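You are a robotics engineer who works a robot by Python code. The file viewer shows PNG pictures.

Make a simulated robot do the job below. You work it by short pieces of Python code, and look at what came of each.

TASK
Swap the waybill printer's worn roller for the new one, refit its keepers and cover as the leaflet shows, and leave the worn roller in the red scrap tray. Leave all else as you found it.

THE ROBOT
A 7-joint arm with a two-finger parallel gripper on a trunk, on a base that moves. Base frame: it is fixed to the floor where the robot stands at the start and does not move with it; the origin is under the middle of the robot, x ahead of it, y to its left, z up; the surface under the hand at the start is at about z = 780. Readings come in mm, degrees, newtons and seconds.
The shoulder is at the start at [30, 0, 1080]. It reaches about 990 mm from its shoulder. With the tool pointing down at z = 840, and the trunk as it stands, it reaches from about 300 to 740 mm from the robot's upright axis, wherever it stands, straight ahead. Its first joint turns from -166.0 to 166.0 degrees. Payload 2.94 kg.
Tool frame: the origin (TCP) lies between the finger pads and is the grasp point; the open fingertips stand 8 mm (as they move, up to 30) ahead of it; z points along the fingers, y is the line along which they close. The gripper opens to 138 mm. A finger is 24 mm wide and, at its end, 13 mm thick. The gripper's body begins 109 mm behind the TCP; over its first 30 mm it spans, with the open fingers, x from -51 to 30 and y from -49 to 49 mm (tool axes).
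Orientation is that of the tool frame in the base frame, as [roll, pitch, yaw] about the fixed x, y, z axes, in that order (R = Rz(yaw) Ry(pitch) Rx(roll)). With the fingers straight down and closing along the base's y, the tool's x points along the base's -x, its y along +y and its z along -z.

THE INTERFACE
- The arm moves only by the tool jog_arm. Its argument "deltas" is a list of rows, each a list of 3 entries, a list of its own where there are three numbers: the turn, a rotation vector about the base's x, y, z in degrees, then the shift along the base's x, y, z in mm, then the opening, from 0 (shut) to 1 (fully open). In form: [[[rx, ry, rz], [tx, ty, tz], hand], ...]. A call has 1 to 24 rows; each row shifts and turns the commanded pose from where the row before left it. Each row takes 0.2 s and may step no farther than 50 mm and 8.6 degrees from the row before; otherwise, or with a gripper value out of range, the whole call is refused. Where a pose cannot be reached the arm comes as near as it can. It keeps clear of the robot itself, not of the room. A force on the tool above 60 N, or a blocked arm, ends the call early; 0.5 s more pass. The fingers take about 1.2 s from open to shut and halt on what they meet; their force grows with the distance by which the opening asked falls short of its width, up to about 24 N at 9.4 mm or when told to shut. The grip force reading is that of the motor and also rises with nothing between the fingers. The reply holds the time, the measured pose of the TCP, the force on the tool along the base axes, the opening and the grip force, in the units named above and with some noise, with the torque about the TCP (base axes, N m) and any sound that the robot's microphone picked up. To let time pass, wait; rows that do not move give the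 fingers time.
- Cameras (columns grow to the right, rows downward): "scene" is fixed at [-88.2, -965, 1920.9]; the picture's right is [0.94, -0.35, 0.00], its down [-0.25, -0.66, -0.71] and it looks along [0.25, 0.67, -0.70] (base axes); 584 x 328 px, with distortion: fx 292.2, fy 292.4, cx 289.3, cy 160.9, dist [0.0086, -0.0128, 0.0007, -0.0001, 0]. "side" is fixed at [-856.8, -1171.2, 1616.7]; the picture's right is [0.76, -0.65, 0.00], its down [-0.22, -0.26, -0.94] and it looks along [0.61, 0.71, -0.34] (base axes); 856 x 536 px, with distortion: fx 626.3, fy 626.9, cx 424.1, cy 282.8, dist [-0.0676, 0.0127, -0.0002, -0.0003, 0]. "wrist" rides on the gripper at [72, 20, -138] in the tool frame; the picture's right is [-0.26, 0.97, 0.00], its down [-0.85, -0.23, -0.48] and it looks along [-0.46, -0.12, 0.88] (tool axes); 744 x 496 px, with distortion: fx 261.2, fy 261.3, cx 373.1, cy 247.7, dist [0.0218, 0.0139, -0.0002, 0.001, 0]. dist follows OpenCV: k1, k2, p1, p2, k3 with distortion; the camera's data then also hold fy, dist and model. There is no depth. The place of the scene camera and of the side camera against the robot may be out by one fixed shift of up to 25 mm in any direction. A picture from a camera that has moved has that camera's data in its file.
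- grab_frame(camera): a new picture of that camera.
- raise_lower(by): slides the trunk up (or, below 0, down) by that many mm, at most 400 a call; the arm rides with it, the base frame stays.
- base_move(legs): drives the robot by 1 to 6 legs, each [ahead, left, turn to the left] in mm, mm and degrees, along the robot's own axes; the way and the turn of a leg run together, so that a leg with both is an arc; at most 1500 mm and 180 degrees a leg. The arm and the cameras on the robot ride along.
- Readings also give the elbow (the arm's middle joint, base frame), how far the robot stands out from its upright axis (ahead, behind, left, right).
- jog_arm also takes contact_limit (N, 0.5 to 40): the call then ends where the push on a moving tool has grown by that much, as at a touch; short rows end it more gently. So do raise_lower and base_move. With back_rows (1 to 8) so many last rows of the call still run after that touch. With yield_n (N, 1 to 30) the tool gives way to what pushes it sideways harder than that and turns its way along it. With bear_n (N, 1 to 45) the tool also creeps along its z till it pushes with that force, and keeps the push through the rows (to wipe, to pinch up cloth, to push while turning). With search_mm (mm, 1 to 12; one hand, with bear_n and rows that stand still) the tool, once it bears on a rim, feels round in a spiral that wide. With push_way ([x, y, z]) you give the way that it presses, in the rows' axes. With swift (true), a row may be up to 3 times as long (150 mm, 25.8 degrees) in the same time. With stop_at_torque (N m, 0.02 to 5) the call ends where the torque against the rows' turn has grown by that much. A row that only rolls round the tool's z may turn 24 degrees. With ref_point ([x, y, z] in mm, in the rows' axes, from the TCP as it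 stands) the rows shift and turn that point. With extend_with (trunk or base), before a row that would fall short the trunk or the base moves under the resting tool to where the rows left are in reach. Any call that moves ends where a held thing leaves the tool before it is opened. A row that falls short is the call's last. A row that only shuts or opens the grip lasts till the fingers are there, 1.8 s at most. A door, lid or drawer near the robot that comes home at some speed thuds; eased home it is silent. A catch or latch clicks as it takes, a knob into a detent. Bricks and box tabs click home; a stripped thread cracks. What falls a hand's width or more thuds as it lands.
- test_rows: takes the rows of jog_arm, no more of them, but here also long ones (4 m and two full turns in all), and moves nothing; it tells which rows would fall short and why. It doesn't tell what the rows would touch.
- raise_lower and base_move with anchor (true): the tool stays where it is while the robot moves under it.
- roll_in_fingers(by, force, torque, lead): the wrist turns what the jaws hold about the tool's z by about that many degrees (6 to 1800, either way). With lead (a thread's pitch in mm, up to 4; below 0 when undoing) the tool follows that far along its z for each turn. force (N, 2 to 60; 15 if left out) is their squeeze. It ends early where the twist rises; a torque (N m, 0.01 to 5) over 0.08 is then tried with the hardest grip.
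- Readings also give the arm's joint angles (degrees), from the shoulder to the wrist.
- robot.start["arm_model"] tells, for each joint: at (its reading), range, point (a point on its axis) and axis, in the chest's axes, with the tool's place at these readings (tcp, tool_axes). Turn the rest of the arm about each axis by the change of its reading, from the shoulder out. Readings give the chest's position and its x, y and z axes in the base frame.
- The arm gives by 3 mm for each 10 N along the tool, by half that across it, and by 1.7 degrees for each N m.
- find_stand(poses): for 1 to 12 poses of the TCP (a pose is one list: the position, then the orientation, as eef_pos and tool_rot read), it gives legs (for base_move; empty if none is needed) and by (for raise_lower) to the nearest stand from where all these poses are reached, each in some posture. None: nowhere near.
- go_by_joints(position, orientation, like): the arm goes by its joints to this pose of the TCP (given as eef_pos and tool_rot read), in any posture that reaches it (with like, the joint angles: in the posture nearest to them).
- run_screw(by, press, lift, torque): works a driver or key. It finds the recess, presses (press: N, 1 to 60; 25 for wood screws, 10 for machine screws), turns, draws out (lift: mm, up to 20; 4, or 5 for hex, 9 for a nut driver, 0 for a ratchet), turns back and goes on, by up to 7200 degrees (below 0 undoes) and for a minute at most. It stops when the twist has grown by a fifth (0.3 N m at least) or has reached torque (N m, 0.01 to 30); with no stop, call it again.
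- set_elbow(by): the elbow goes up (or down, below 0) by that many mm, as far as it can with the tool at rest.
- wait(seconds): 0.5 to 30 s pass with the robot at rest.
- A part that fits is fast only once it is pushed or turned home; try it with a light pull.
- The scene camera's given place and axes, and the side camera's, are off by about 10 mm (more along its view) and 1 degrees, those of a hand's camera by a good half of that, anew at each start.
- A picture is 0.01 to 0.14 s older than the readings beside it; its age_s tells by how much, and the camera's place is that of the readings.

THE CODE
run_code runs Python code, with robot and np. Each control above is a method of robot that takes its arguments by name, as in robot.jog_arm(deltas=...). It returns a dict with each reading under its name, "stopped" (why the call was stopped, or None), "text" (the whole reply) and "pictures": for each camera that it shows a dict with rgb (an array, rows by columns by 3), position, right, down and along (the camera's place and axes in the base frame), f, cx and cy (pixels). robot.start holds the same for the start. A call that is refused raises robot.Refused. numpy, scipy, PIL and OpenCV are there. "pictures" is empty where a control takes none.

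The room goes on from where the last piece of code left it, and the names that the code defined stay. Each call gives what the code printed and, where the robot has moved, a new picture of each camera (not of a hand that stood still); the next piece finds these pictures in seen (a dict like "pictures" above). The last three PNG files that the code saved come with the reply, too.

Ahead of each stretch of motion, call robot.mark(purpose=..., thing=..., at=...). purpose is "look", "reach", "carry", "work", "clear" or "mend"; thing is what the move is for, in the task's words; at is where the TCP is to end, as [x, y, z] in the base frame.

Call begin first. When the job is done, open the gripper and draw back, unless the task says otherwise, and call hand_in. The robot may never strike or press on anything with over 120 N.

Request:
begin()

```text
The code runs in /workdir/runs/start0.
t: 0.0
eef_pos: [432.3, 15.6, 965.2]
tool_rot: [-180.0, 0.1, -180.0]
wrist_force: [0.0, 0.3, 0.3]
moment: [-0.01, -0.03, 0.0]
opening: 138.0
grip_force: 0.1
joint angles: [-2.8, 11.5, -0.8, 116.4, 0.2, 52.1, 2.0]
elbow: [134.7, 3.6, 1428.2]
trunk travel left (down, up): [-300.0, 154.0]
robot x, y, heading: [-0.5, 0.4, 0.2]
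stands out: [483.0, 283.0, 283.0, 283.0]
chest position: [-0.6, 0.3, 1079.2]
chest axes: [[1.0, 0.0, 0.0], [0.0, 1.0, 0.0], [0.0, 0.0, 1.0]]
at 0 s; pictures: scene, wrist, side
```

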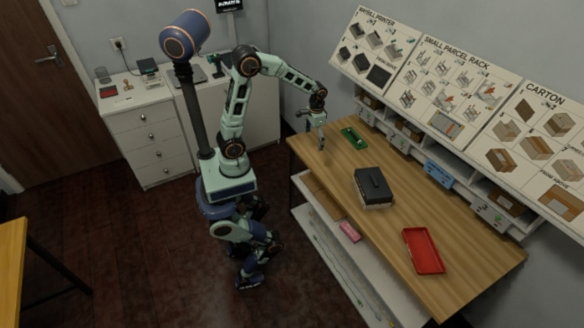

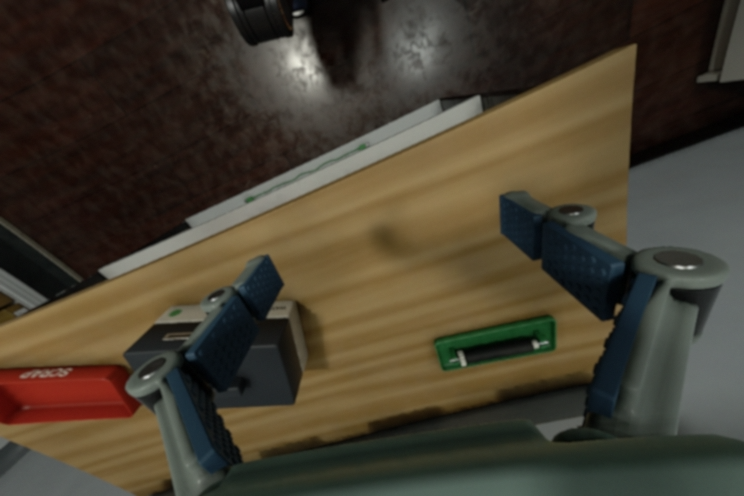

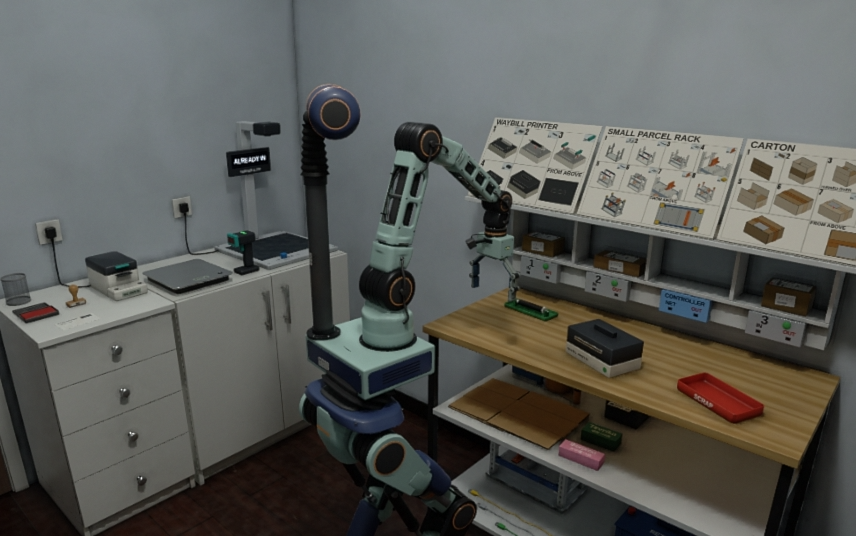

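```python
from PIL import Image
import cv2, json
print(robot.start.keys())
for k,v in robot.start['pictures'].items():
    print(k,{a:(b if a!='rgb' else b.shape) for a,b in v.items()})
print(robot.start['arm_model'])
def crop(img,box,s,name):
    x0,y0,x1,y1=box
    im=cv2.resize(np.ascontiguousarray(img[y0:y1,x0:x1]),None,fx=s,fy=s,interpolation=cv2.INTER_CUBIC)
    Image.fromarray(im).save(name)
def avg(cam,n=8):
    ps=[robot.grab_frame(camera=cam) for i in range(n)]
    ps=[p['pictures'][cam] for p in ps]
    p=dict(ps[-1]); p['rgb']=np.clip(np.mean([q['rgb'].astype(float) for q in ps],0),0,255).round().astype(np.uint8)
    return p
S0=avg('side'); C0=avg('scene'); W0=avg('wrist')
crop(S0['rgb'],(465,105,615,225),8,'a.png')
crop(C0['rgb'],(320,0,430,100),10,'b.png')
crop(S0['rgb'],(490,280,790,440),4,'c.png')
```

```text
dict_keys(['stopped', 'text', 't', 'eef_pos', 'tool_rot', 'wrist_force', 'moment', 'opening', 'grip_force', 'joint angles', 'elbow', 'trunk travel left (down, up)', 'robot x, y, heading', 'stands out', 'chest position', 'chest axes', 'pictures', 'arm_model'])
scene {'position': array([ -88.2, -965. , 1920.9]), 'right': array([ 0.9353, -0.3538,  0.    ]), 'down': array([-0.2488, -0.6577, -0.711 ]), 'along': array([ 0.2515,  0.6651, -0.7032]), 'f': 292.2, 'cx': 289.3, 'cy': 160.9, 'fy': 292.4, 'dist': array([ 0.0086, -0.0128,  0.0007, -0.0001,  0.    ]), 'model': 'radial', 'age_s': 0.045, 'rgb': (328, 584, 3)}
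wrist {'position': array([ 360.7,   34.3, 1103.8]), 'right': array([0.2612, 0.9653, 0.0018]), 'down': array([ 0.8488, -0.2305,  0.4759]), 'along': array([ 0.4598, -0.1228, -0.8795]), 'f': 261.2, 'cx': 373.1, 'cy': 247.7, 'fy': 261.3, 'dist': array([ 0.0218,  0.0139, -0.0002,  0.001 ,  0.    ]), 'model': 'radial', 'age_s': 0.041, 'rgb': (496, 744, 3)}
side {'position': array([ -856.8, -1171.2,  1616.7]), 'right': array([ 0.7574, -0.653 ,  0.    ]), 'down': array([-0.2203, -0.2555, -0.9414]), 'along': array([ 0.6147,  0.713 , -0.3374]), 'f': 626.3, 'cx': 424.1, 'cy': 282.8, 'fy': 626.9, 'dist': array([-0.0676,  0.0127, -0.0002, -0.0003,  0.    ]), 'model': 'radial', 'age_s': 0.021, 'rgb': (536, 856, 3)}
{'at': [-2.82, 11.51, -0.76, 116.39, 0.19, 52.1, 1.96], 'range': [[-164.0, 164.0], [-84.0, 118.0], [-147.0, 147.0], [2.0, 147.0], [-164.0, 164.0], [-115.0, 115.0], [-172.0, 172.0]], 'point': [[30.0, 0.0, -140.0], [30.0, 0.0, 0.0], [51.5, 1.1, 105.8], [135.2, 4.7, 345.9], [244.5, 8.6, 304.1], [432.3, 15.0, 158.0], [432.3, 15.0, 88.0]], 'axis': [[0.0, 0.0, -1.0], [-0.0492, 0.9988, 0.0], [0.1992, 0.0098, 0.9799], [-0.0363, 0.9993, -0.0026], [0.7887, 0.027, -0.6142], [-0.0342, 0.9994, 0.0], [0.0, 0.0, -1.0]], 'slides': [False, False, False, False, False, False, False], 'tcp': [432.3, 15.0, -114.0], 'tool_axes': [[-1.0, 0.0, 0.0], [0.0, 1.0, 0.0], [0.0, 0.0, -1.0]]}
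at 0 s; pictures: a.png, b.png, c.png
```

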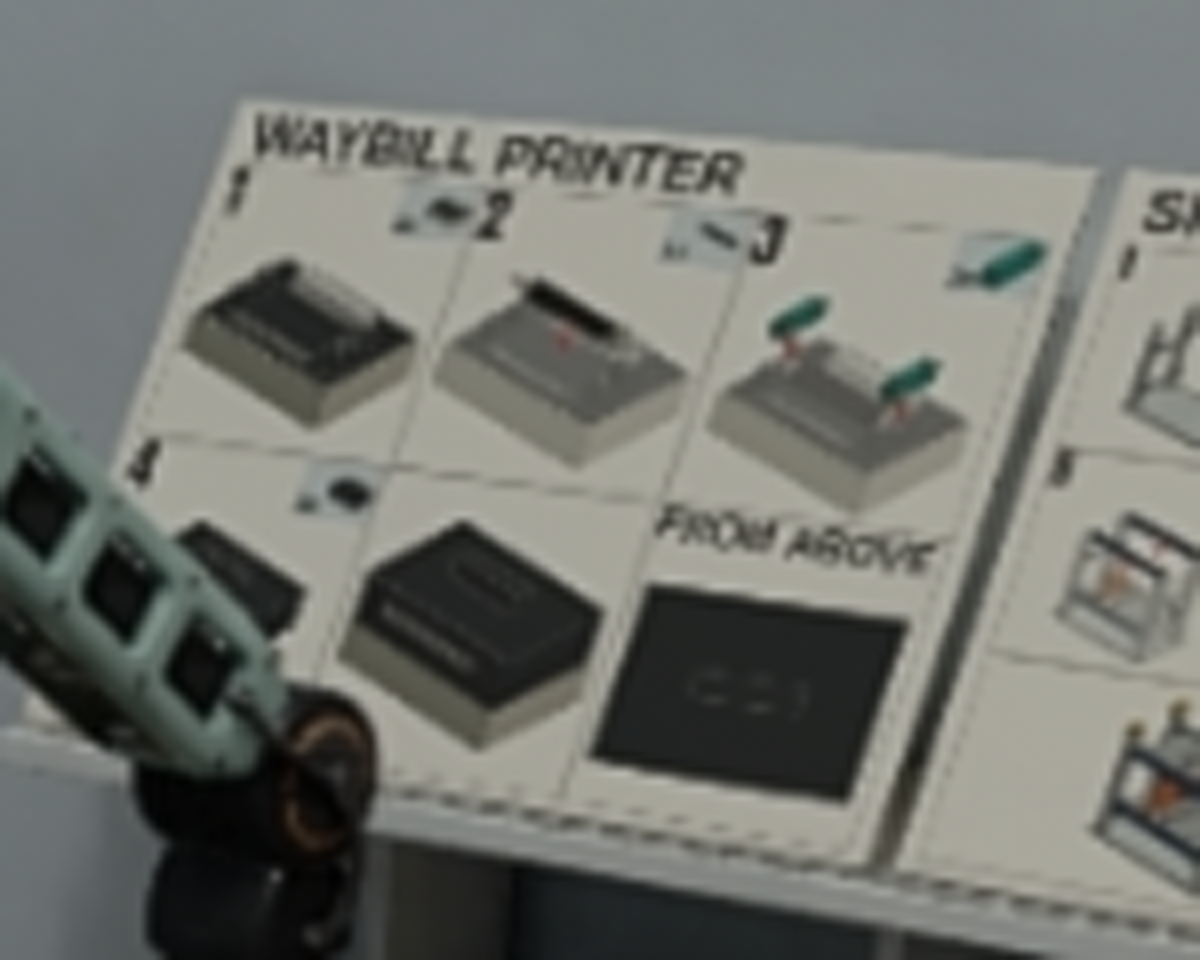

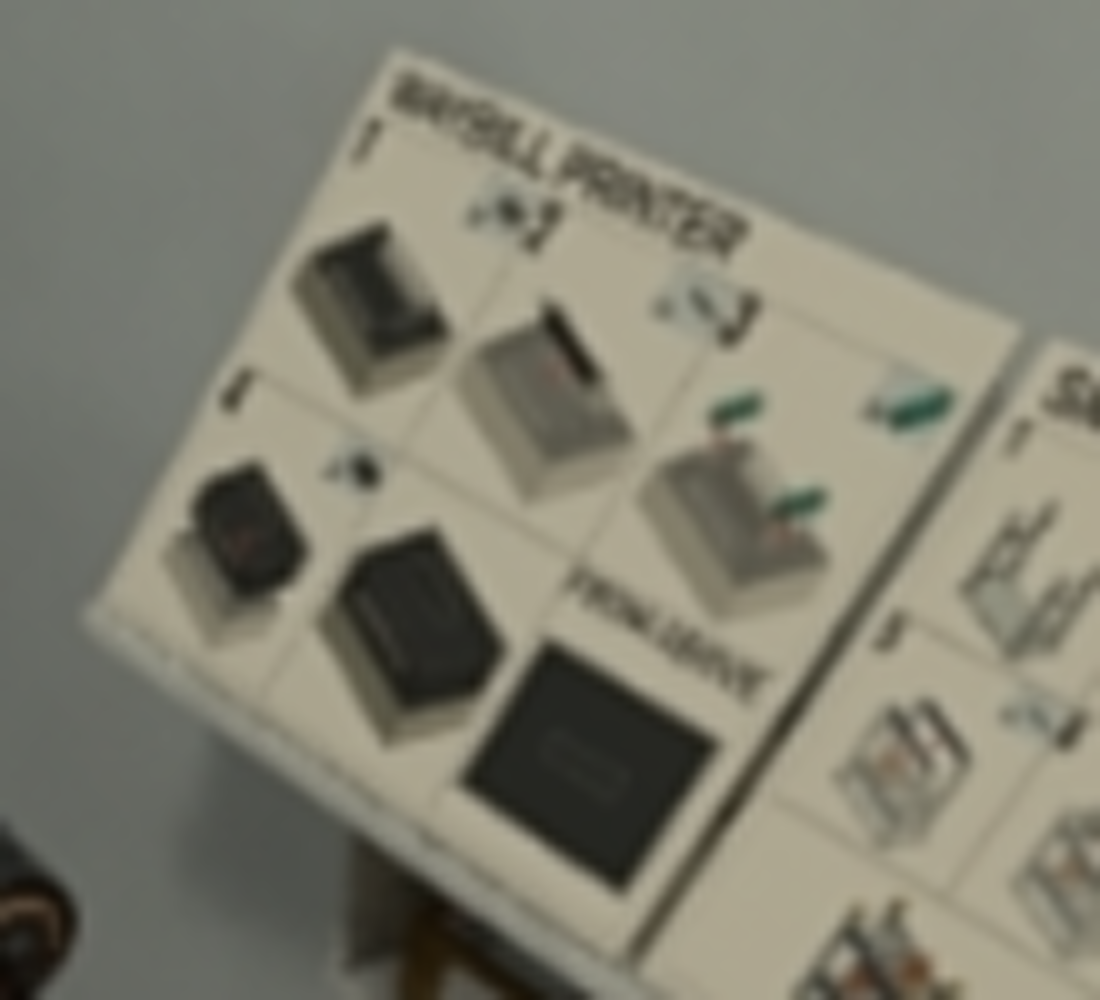

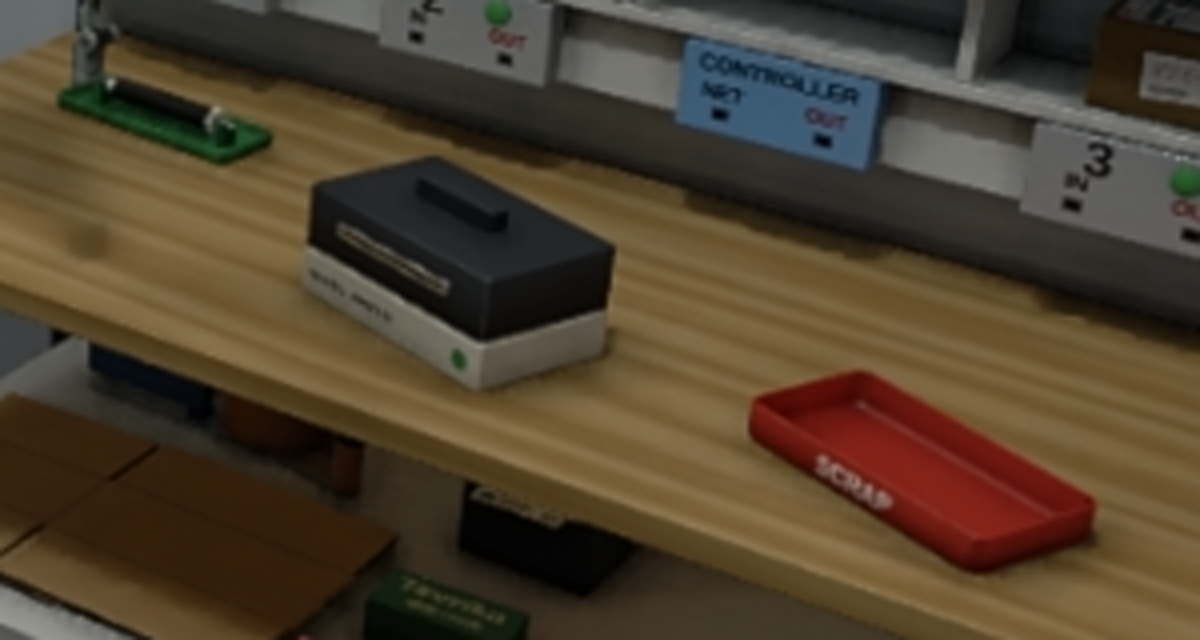

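```python
from scipy.spatial.transform import Rotation as Rot
np.set_printoptions(precision=1,suppress=True,linewidth=150)
def KK(p): return np.array([[p['f'],0,p['cx']],[0,p.get('fy',p['f']),p['cy']],[0,0,1.]])
def RR(p): return np.array([p['right'],p['down'],p['along']],float)
def ray(p,uv):
    n=cv2.undistortPoints(np.array([[uv]],float),KK(p),np.array(p['dist'],float))[0,0]
    d=RR(p).T@np.array([n[0],n[1],1.]); return np.array(p['position'],float),d/np.linalg.norm(d)
def onz(p,uv,z):
    o,d=ray(p,uv); return o+d*(z-o[2])/d[2]
def proj(p,X):
    X=np.atleast_2d(np.array(X,float)); Xc=(X-p['position'])@RR(p).T
    uv,_=cv2.projectPoints(Xc,np.zeros(3),np.zeros(3),KK(p),np.array(p['dist'],float)); return uv[:,0]
def tri(obs):
    A=np.zeros((3,3));b=np.zeros(3)
    for p,uv in obs:
        o,d=ray(p,uv); M=np.eye(3)-np.outer(d,d); A+=M;b+=M@o
    X=np.linalg.solve(A,b)
    return X,[np.round(proj(p,X)[0]-uv,1) for p,uv in obs]
def gcrop(p,box,s,name,gamma=1.0,step=10):
    img=p['rgb'] if isinstance(p,dict) else p
    x0,y0,x1,y1=box
    im=cv2.resize(np.ascontiguousarray(img[y0:y1,x0:x1]),None,fx=s,fy=s,interpolation=cv2.INTER_CUBIC)
    im=(255*(im/255.)**gamma).astype(np.uint8)
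    for x in range((x0//step+1)*step,x1,step):
        X=int((x-x0+.5)*s); cv2.line(im,(X,0),(X,8),(255,255,0),1); cv2.putText(im,str(x),(X-12,20),0,0.4,(255,255,0),1)
    for y in range((y0//step+1)*step,y1,step):
        Y=int((y-y0+.5)*s); cv2.line(im,(0,Y),(8,Y),(255,255,0),1); cv2.putText(im,str(y),(10,Y+4),0,0.4,(255,255,0),1)
    Image.fromarray(im).save(name)
gcrop(W0,(110,270,330,430),5,'a.png',0.7)
gcrop(W0,(420,300,570,385),8,'b.png',0.7)
gcrop(C0,(330,115,460,285),6,'c.png',0.7)
```

```text
at 0 s; pictures: a.png, b.png, c.png
```

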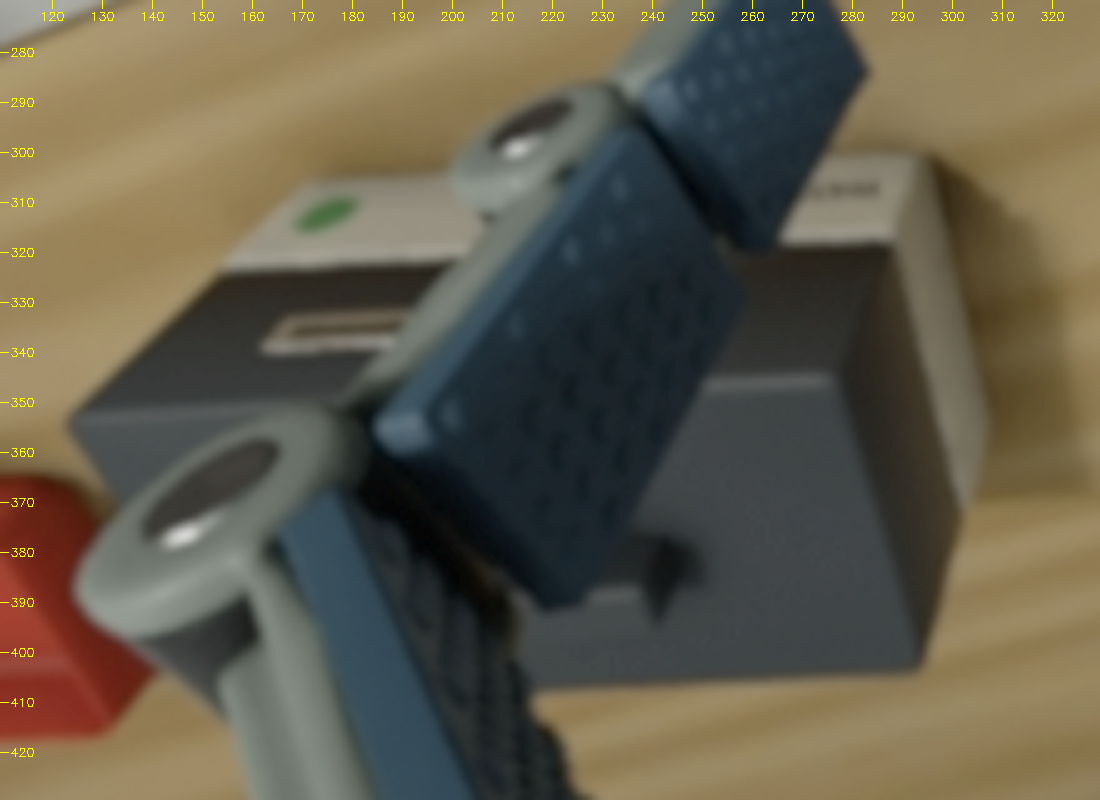

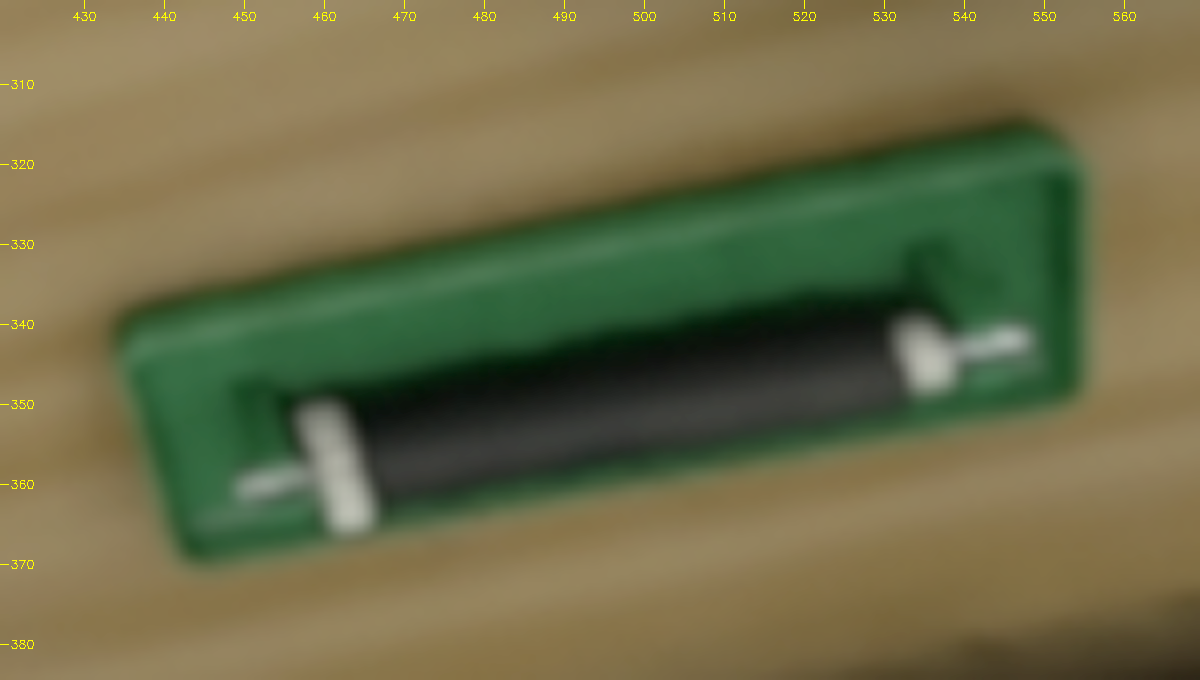

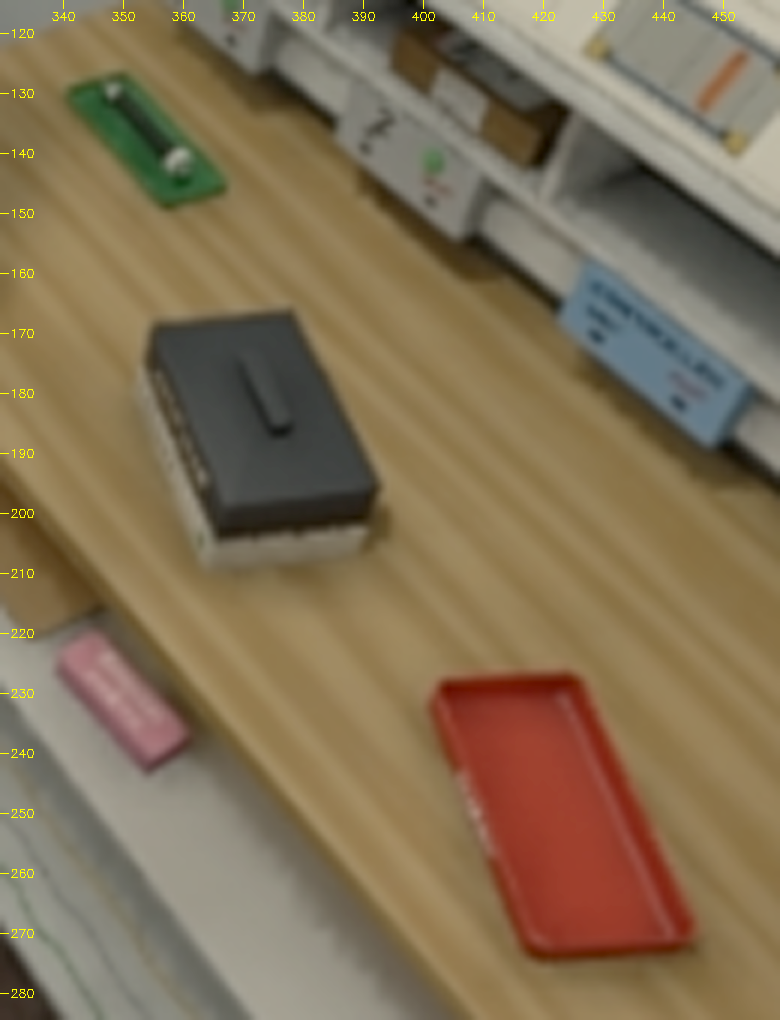

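```python
pts={'FL':[(S0,(567.75,326.25)),(C0,(354.8,168.7)),(W0,(276,345.5))],
'BL':[(S0,(598.25,318.75)),(C0,(378.3,166.3)),(W0,(294,404))],
'FR':[(S0,(611.5,350)),(C0,(366.2,199.2)),(W0,(123,353.5))],
'BR':[(S0,(642.75,341)),(C0,(392.7,195.7))],
'FRb':[(S0,(610,377)),(C0,(364,209)),(W0,(172,305.5))],
'gear':[(S0,(544,309.5)),(C0,(359,141)),(W0,(461.5,358))],
'col':[(S0,(517.5,301.5)),(C0,(348.3,129.5)),(W0,(535,344))]}
for k,v in pts.items(): print(k,*tri(v))
for uv in [(172,305.5),(294,301),(307.5,355)]: print('W base',onz(W0,uv,780))
for uv in [(434,340),(443,370),(555,349),(553,315)]: print('green',onz(W0,uv,785))
for uv in [(401,228),(426,226.5),(446,271),(418,273.5)]: print('red',onz(C0,uv,805))
for uv in [(636,44),(0,325),(630,380),(200,480)]: print('table',onz(W0,uv,780))
for uv in [(286,138),(440,322),(527,255),(355,113)]: print('table C',onz(C0,uv,780))
```

```text
FL [ 577.5 -149.8  872.7] [array([-3.1, -2. ]), array([2., 1.]), array([-0.9, -3.7])]
BL [ 695.3 -176.1  872.4] [array([-3.1, -1.9]), array([1.9, 1. ]), array([-0.8, -3. ])]
FR [ 535.2 -330.8  871.4] [array([-3.1, -1.4]), array([2.8, 0.4]), array([-1.5, -6.1])]
BR [ 647.2 -360.3  874.2] [array([-2.8, -1.4]), array([1.3, 1.4])]
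FRb [ 538.5 -331.4  788.4] [array([-3.8, -1.8]), array([2.3, 1.4]), array([-0.7, -1.8])]
gear [746.1  77.5 813. ] [array([-3.9, -2.1]), array([1.8, 1.6]), array([-1. , -0.2])]
col [738.  189.5 814.1] [array([-3.5, -2.8]), array([1.7, 1.7]), array([-1.1, -1.3])]
W base [ 546.7 -342.3  780. ]
W base [ 589.6 -156.5  780. ]
W base [ 710.9 -182.2  780. ]
green [727.5  43.3 785. ]
green [808.1  47.  785. ]
green [800.  239.2 785. ]
green [719.1 233.1 785. ]
red [ 622.5 -476.1  805. ]
red [ 730.6 -508.7  805. ]
red [ 669.5 -702.   805. ]
red [ 560.  -671.4  805. ]
table [382.9 287.6 780. ]
table [ 510.2 -594.9  780. ]
table [920.2 371.7 780. ]
table [1056.  -604.3  780. ]
table C [370.7 304.7 780. ]
table C [ 533.8 -838.5  780. ]
table C [1054.1 -762.2  780. ]
table C [888.9 383.2 780. ]
at 0 s; pictures: none, as the robot has not moved
```

```python
print('shelf1',*tri([(S0,(434,410)),(C0,(291,177)),(W0,(481,97))]))
print('shelf2',*tri([(C0,(291,210)),(W0,(440,99))]))
print('table corner',*tri([(S0,(423,327)),(C0,(286,138)),(W0,(636,44))]))
def Rtool(yaw):  # yaw=0: start pose (closing along y)
    return Rot.from_euler('z',yaw,degrees=True)*Rot.from_matrix(np.diag([-1.,1,-1]))
def rpy(R): return R.as_euler('xyz',degrees=True).tolist()
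poses=[[[760,135,810],rpy(Rtool(-88))],[[645,-590,810],rpy(Rtool(-105))],[[615,-255,980],rpy(Rtool(-103))],[[615,-255,830],rpy(Rtool(-13))],[[760,135,930],rpy(Rtool(-88))]]
try:
    print(robot.find_stand(poses=poses)['text'])
except Exception as e:
    print(e); print(robot.find_stand(poses=[p[0]+p[1] for p in poses])['text'])
gcrop(C0,(170,130,400,328),4,'a.png',0.6,20)
```

```text
shelf1 [401.  253.1 468.7] [array([-3.4, -0.9]), array([2.3, 0.3]), array([-1.4, -2.9])]
shelf2 [396.3 258.7  94.4] [array([1. , 0.1]), array([ 0.7, -2.6])]
table corner [378.  283.9 784.3] [array([-3.4, -2. ]), array([2.3, 1.3]), array([ 1.1, -6.2])]
a pose must be a list of 6 entries
legs: [[150.0, -150.0, 0.0]]
by: 0.0
at 0 s; pictures: scene, wrist, side, a.png
```

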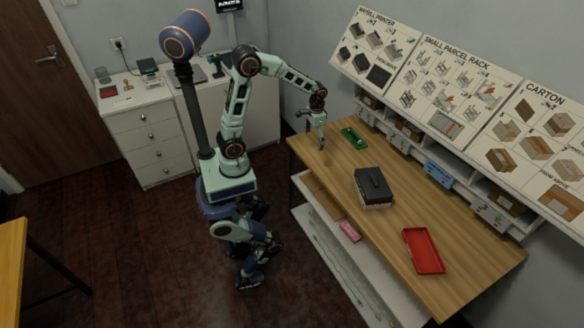

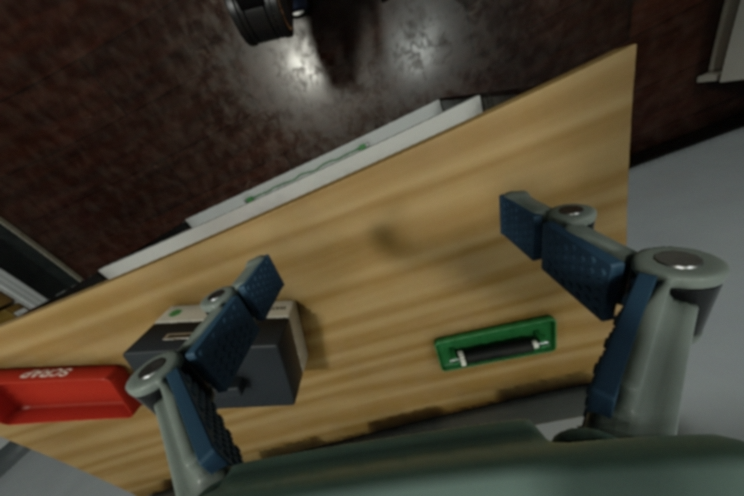

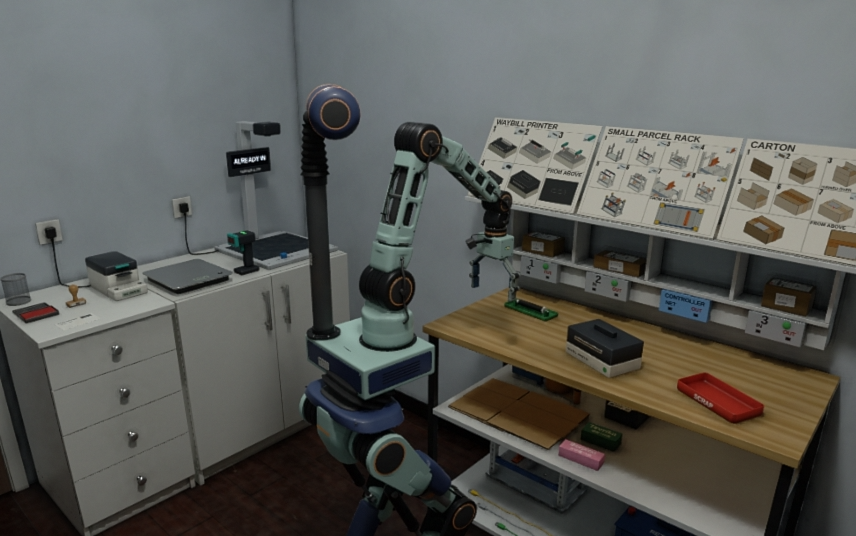

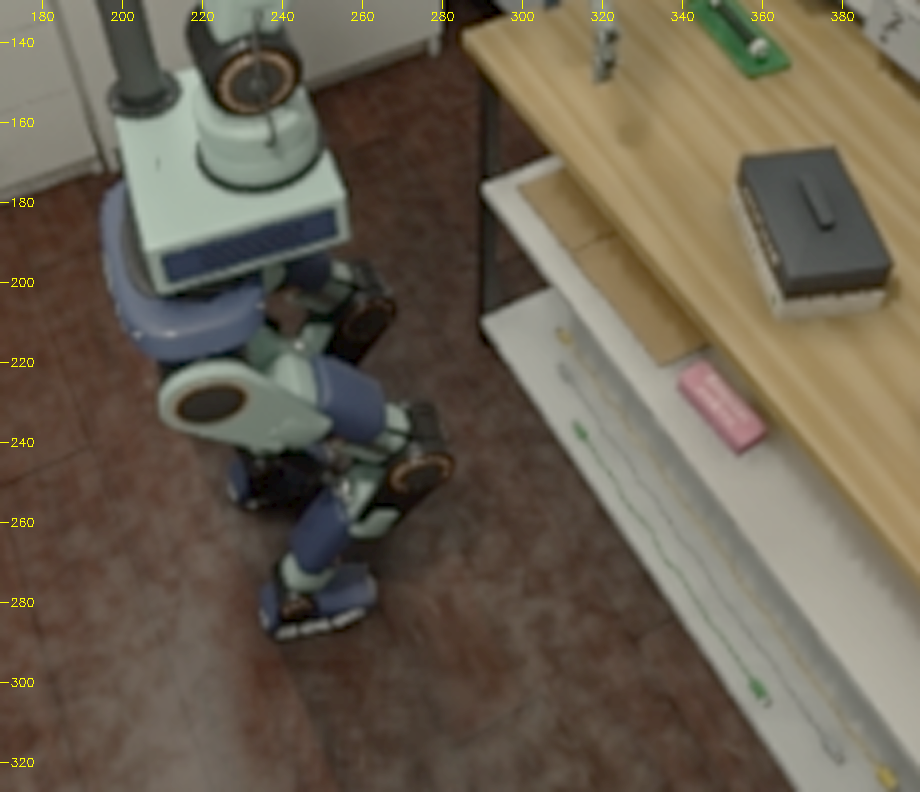

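```python
def show(r):
    print({k:r[k] for k in ['t','eef_pos','tool_rot','wrist_force','moment','opening','grip_force','stopped'] if k in r})
robot.mark(purpose='reach',thing="printer's cover",at=[547,-130,965])
r=robot.base_move(legs=[[115,-145,0]])
print(r['text'])
W1=avg('wrist')
```

```text
t: 1.8
eef_pos: [546.7, -132.1, 964.5]
tool_rot: [179.9, 0.0, -179.9]
wrist_force: [0.5, -0.1, -0.3]
moment: [0.02, 0.0, 0.04]
opening: 138.0
grip_force: 0.0
joint angles: [-2.8, 11.5, -0.8, 116.3, 0.3, 52.2, 1.8]
elbow: [250.2, -143.4, 1428.2]
trunk travel left (down, up): [-300.0, 154.0]
robot x, y, heading: [115.4, -149.2, -0.1]
stands out: [484.0, 283.0, 283.0, 283.0]
chest position: [114.5, -146.7, 1079.4]
chest axes: [[1.0, 0.0017, -0.0003], [-0.0017, 1.0, 0.001], [0.0003, -0.001, 1.0]]
at 2 s; pictures: scene, wrist, side
```

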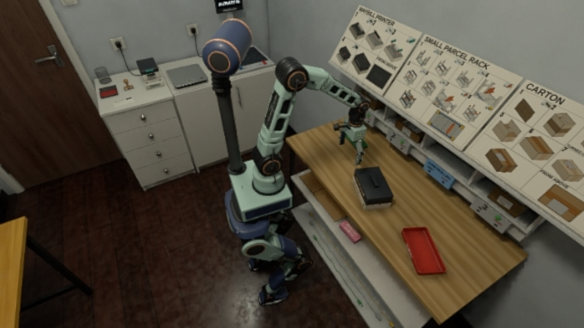

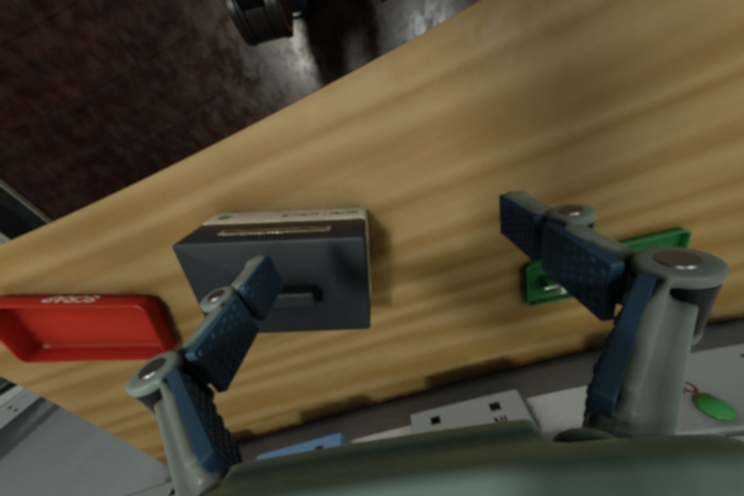

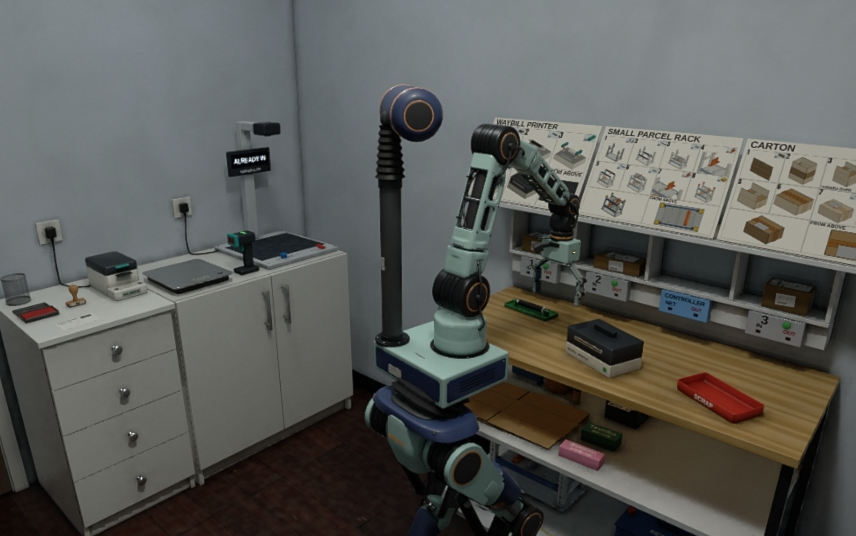

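```python
gcrop(W1,(165,195,385,345),5,'a.png',0.6)
gcrop(W1,(0,280,190,375),5,'b.png',0.8)
print({a:b for a,b in W1.items() if a!='rgb'})
g=robot.grab_frame(camera='wrist'); print(g.keys()); print(g['text'])
```

```text
{'position': array([ 474.7, -112.9, 1104.3]), 'right': array([0.3, 1. , 0. ]), 'down': array([ 0.8, -0.2,  0.5]), 'along': array([ 0.5, -0.1, -0.9]), 'f': 261.2, 'cx': 373.1, 'cy': 247.7, 'fy': 261.3, 'dist': array([ 0.,  0., -0.,  0.,  0.]), 'model': 'radial', 'age_s': 0.043}
dict_keys(['stopped', 'text', 'taken', 'pictures'])
taken
at 2 s; pictures: a.png, b.png
```

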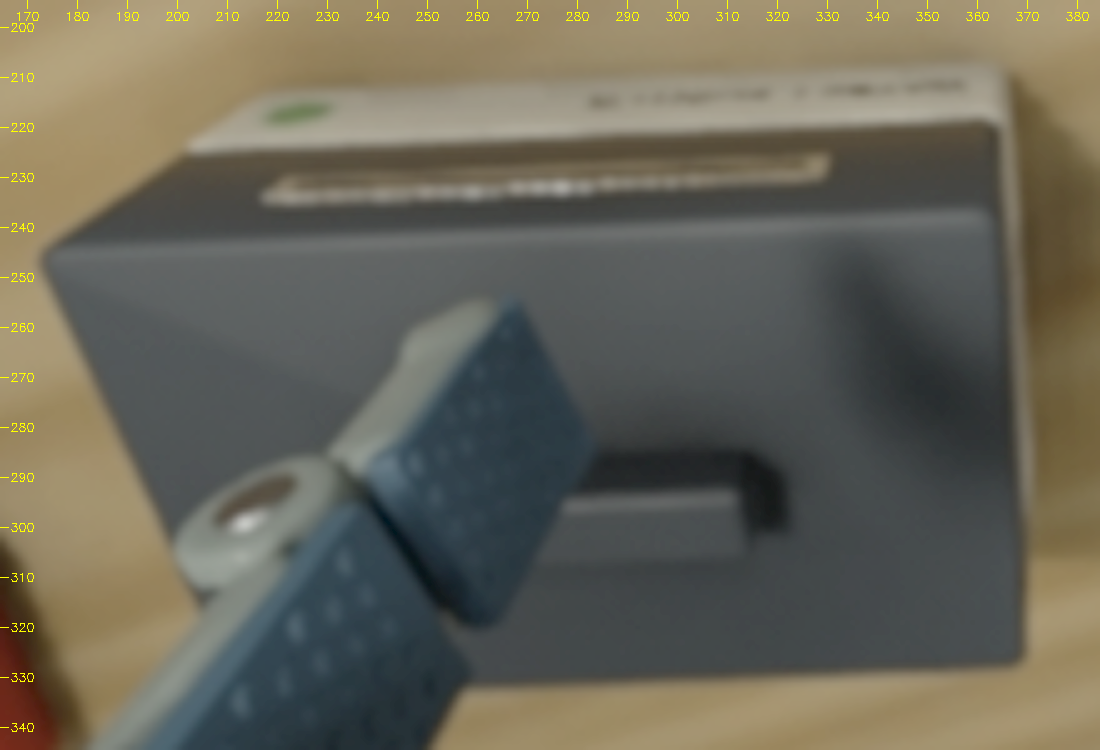

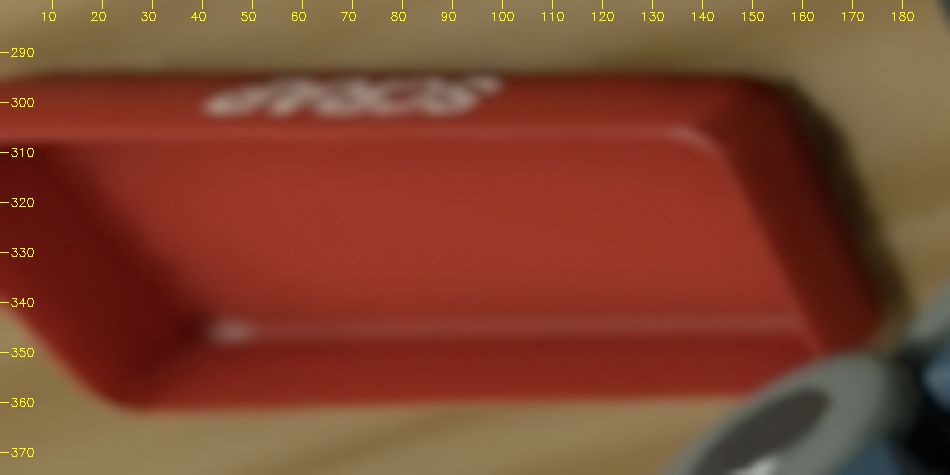

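```python
np.set_printoptions(precision=2,suppress=True,linewidth=150)
for k,a,b in [('FL',(276,345),(363.5,237)),('BL',(294,404),(369.5,327.5)),('FR',(122.5,353.5),(172.5,245.5)),('led',(175,312.5),(224,217)),('handle FL top',(237.5,388),(312,293.5)),('handle BL top',(240.5,395.5),(314,305.5)),('FL seam',(288.5,318.5),(364.5,219))]:
    print(k,*tri([(W0,a),(W1,b)]))
```

```text
FL [ 581.3  -150.43  873.93] [array([-0.4, -0.3]), array([0.5, 0.4])]
BL [ 700.03 -177.16  873.14] [array([-0.3, -0.4]), array([0.5, 0.5])]
FR [ 541.18 -332.05  875.07] [array([-1.2, -0.1]), array([1.3, 0.4])]
led [ 542.75 -315.32  807.5 ] [array([-1.1, -0.2]), array([1.2, 0.5])]
handle FL top [ 621.55 -215.86  891.4 ] [array([-0.7, -0.5]), array([0.9, 0.7])]
handle BL top [ 637.02 -219.91  891.05] [array([-0.6, -0.4]), array([0.7, 0.6])]
FL seam [ 582.68 -150.19  825.9 ] [array([-1. , -0.7]), array([1.2, 0.9])]
at 2 s; pictures: none, as the robot has not moved
```

```python
from scipy.spatial.transform import Slerp
from scipy.interpolate import CubicSpline, PchipInterpolator
# camera mount as given (tool frame), from the start readings
R0=Rot.from_euler('xyz',robot.start['tool_rot'],degrees=True)
def avg(cam,n=8):
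    ps=[robot.grab_frame(camera=cam)['pictures'][cam] for i in range(n)]
    p=dict(ps[-1]); p['rgb']=np.clip(np.mean([q['rgb'].astype(float) for q in ps],0),0,255).round().astype(np.uint8)
    P=np.array([q['position'] for q in ps]); p['position']=P.mean(0); p['pstd']=P.std(0)
    Rm=Rot.from_matrix([RR(q) for q in ps]).mean().as_matrix(); p['right'],p['down'],p['along']=Rm
    return p
ST={'p':np.array(r['eef_pos']),'R':Rot.from_euler('xyz',r['tool_rot'],degrees=True),'g':1.0,'r':r}
def sync(r):
    ST['p']=np.array(r['eef_pos']); ST['R']=Rot.from_euler('xyz',r['tool_rot'],degrees=True)
def plan(way,R=None,g=None,v=40,w=8.0,rspan=(0,1),gspan=(0,1),n=None,ease=True):
    """smooth path from the commanded pose through the way points"""
    P=np.array([ST['p']]+[np.array(x,float) for x in way]); R=ST['R'] if R is None else R
    g1=ST['g'] if g is None else g/138.
    d=np.r_[0,np.cumsum(np.maximum(np.linalg.norm(np.diff(P,axis=0),axis=1),1e-6))]
    f=PchipInterpolator(d/d[-1],P,axis=0)
    rv=(R*ST['R'].inv()).as_rotvec(degrees=True)
    for N in ([n] if n else range(1,25)):
        t=np.linspace(0,1,N+1)
        s=(0.5*t+0.5*(3*t**2-2*t**3)) if ease else t
        Q=f(s); a=np.clip((t-rspan[0])/(rspan[1]-rspan[0]),0,1); b=np.clip((t-gspan[0])/(gspan[1]-gspan[0]),0,1)
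        dQ=np.diff(Q,axis=0); da=np.diff(a)
        if np.linalg.norm(dQ,axis=1).max()<=v and da.max()*np.linalg.norm(rv)<=w: break
    rows=[[(rv*da[i]).tolist(),dQ[i].tolist(),float(ST['g']+(g1-ST['g'])*b[i+1])] for i in range(N)]
    return rows,P[-1],R,g1
def go(way,R=None,g=None,v=40,w=8.0,rspan=(0,1),gspan=(0,1),n=None,ease=True,still=0,quiet=False,**kw):
    rows,p,R,g1=plan(way,R,g,v,w,rspan,gspan,n,ease)
    rows+= [[[0,0,0],[0,0,0],g1]]*still
    r=robot.jog_arm(deltas=rows,**kw); ST['r']=r; ST['g']=g1
    if r['stopped'] or 'bear_n' in kw or 'yield_n' in kw: sync(r)
    else: ST['p']=p; ST['R']=R
    if not quiet:
        print(len(rows),'rows; aim',p); show(r)
        extra=[l for l in r['text'].split('\n') if l.split(':')[0] not in ('t','eef_pos','tool_rot','wrist_force','moment','opening','grip_force','joint angles','elbow','trunk travel left (down, up)','robot x, y, heading','stands out','chest position','chest axes')]
        if extra: print(extra)
    return r
def grip(g,n=1):
    r=robot.jog_arm(deltas=[[[0,0,0],[0,0,0],g/138.]]*n); ST['g']=g/138.; ST['r']=r; show(r); return r
ST['R']=Rtool(0.1)
rows,*_=plan([[620,-254.5,955]],Rtool(77.5),45)
print(robot.test_rows(deltas=rows)['text'])
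robot.mark(purpose='reach',thing="printer's cover",at=[620,-254.5,905])
r=go([[620,-254.5,955]],Rtool(77.5),45)
W2=avg('wrist'); print(W2['pstd'],W2['position'])
```

```text
every row is in reach
10 rows; aim [ 620.  -254.5  955. ]
{'t': 4.1, 'eef_pos': [621.5, -254.1, 956.6], 'tool_rot': [180.0, -0.1, -102.4], 'wrist_force': [-0.3, -0.2, -0.4], 'moment': [0.03, 0.0, 0.02], 'opening': 45.0, 'grip_force': 0.1, 'stopped': None}
["joints allow a turn about the tool's z of: [310.0, -130.0]"]
[0. 0. 0.] [ 586.8 -321.2 1094.8]
at 4 s; pictures: scene, wrist, side
```

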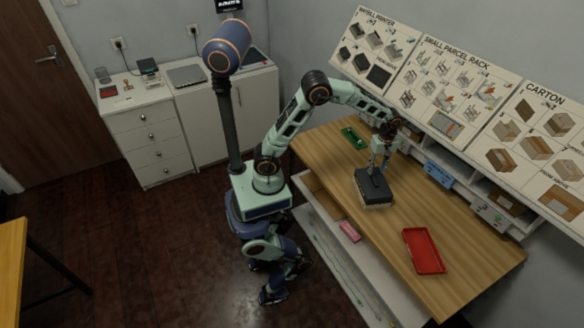

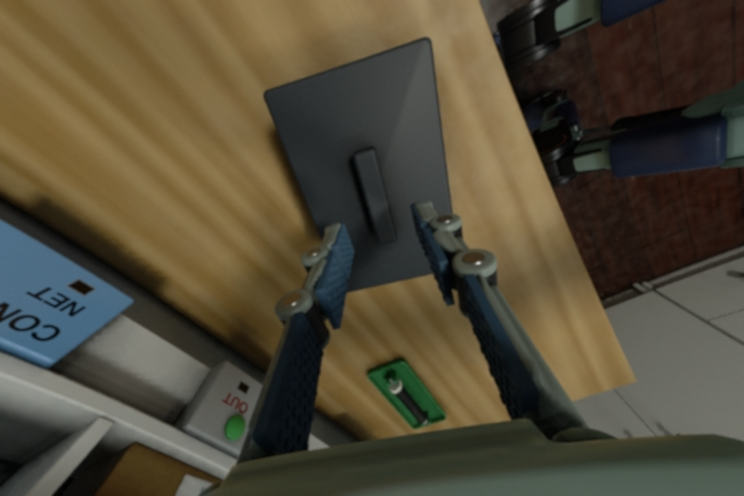

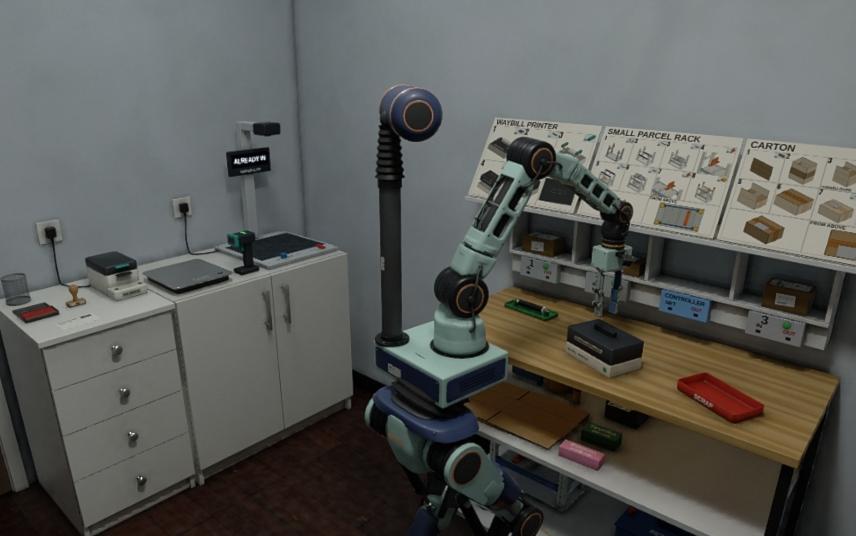

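```python
gcrop(W2,(255,25,475,305),4,'a.png',0.6)
gcrop(W2,(290,135,470,335),6,'b.png',0.6)
gcrop(W2,(355,345,460,440),8,'c.png',0.6)
for k,a,b,c in [('FL',(276,345),(363.5,237),None),('BL',(294,404),(369.5,327.5),None),('FR',(122.5,353.5),(172.5,245.5),(430,37))]:
    if c: print(k,*tri([(W0,a),(W1,b),(W2,c)]))
print(onz(W2,(430,37),873),onz(W2,(263,92),873))
```

```text
FR [ 540.14 -335.58  873.81] [array([-3.5, -0.9]), array([-1.8, -0.3]), array([-4.4,  8.6])]
[ 535.83 -338.37  873.  ] [ 654.04 -365.11  873.  ]
at 4 s; pictures: a.png, b.png, c.png
```

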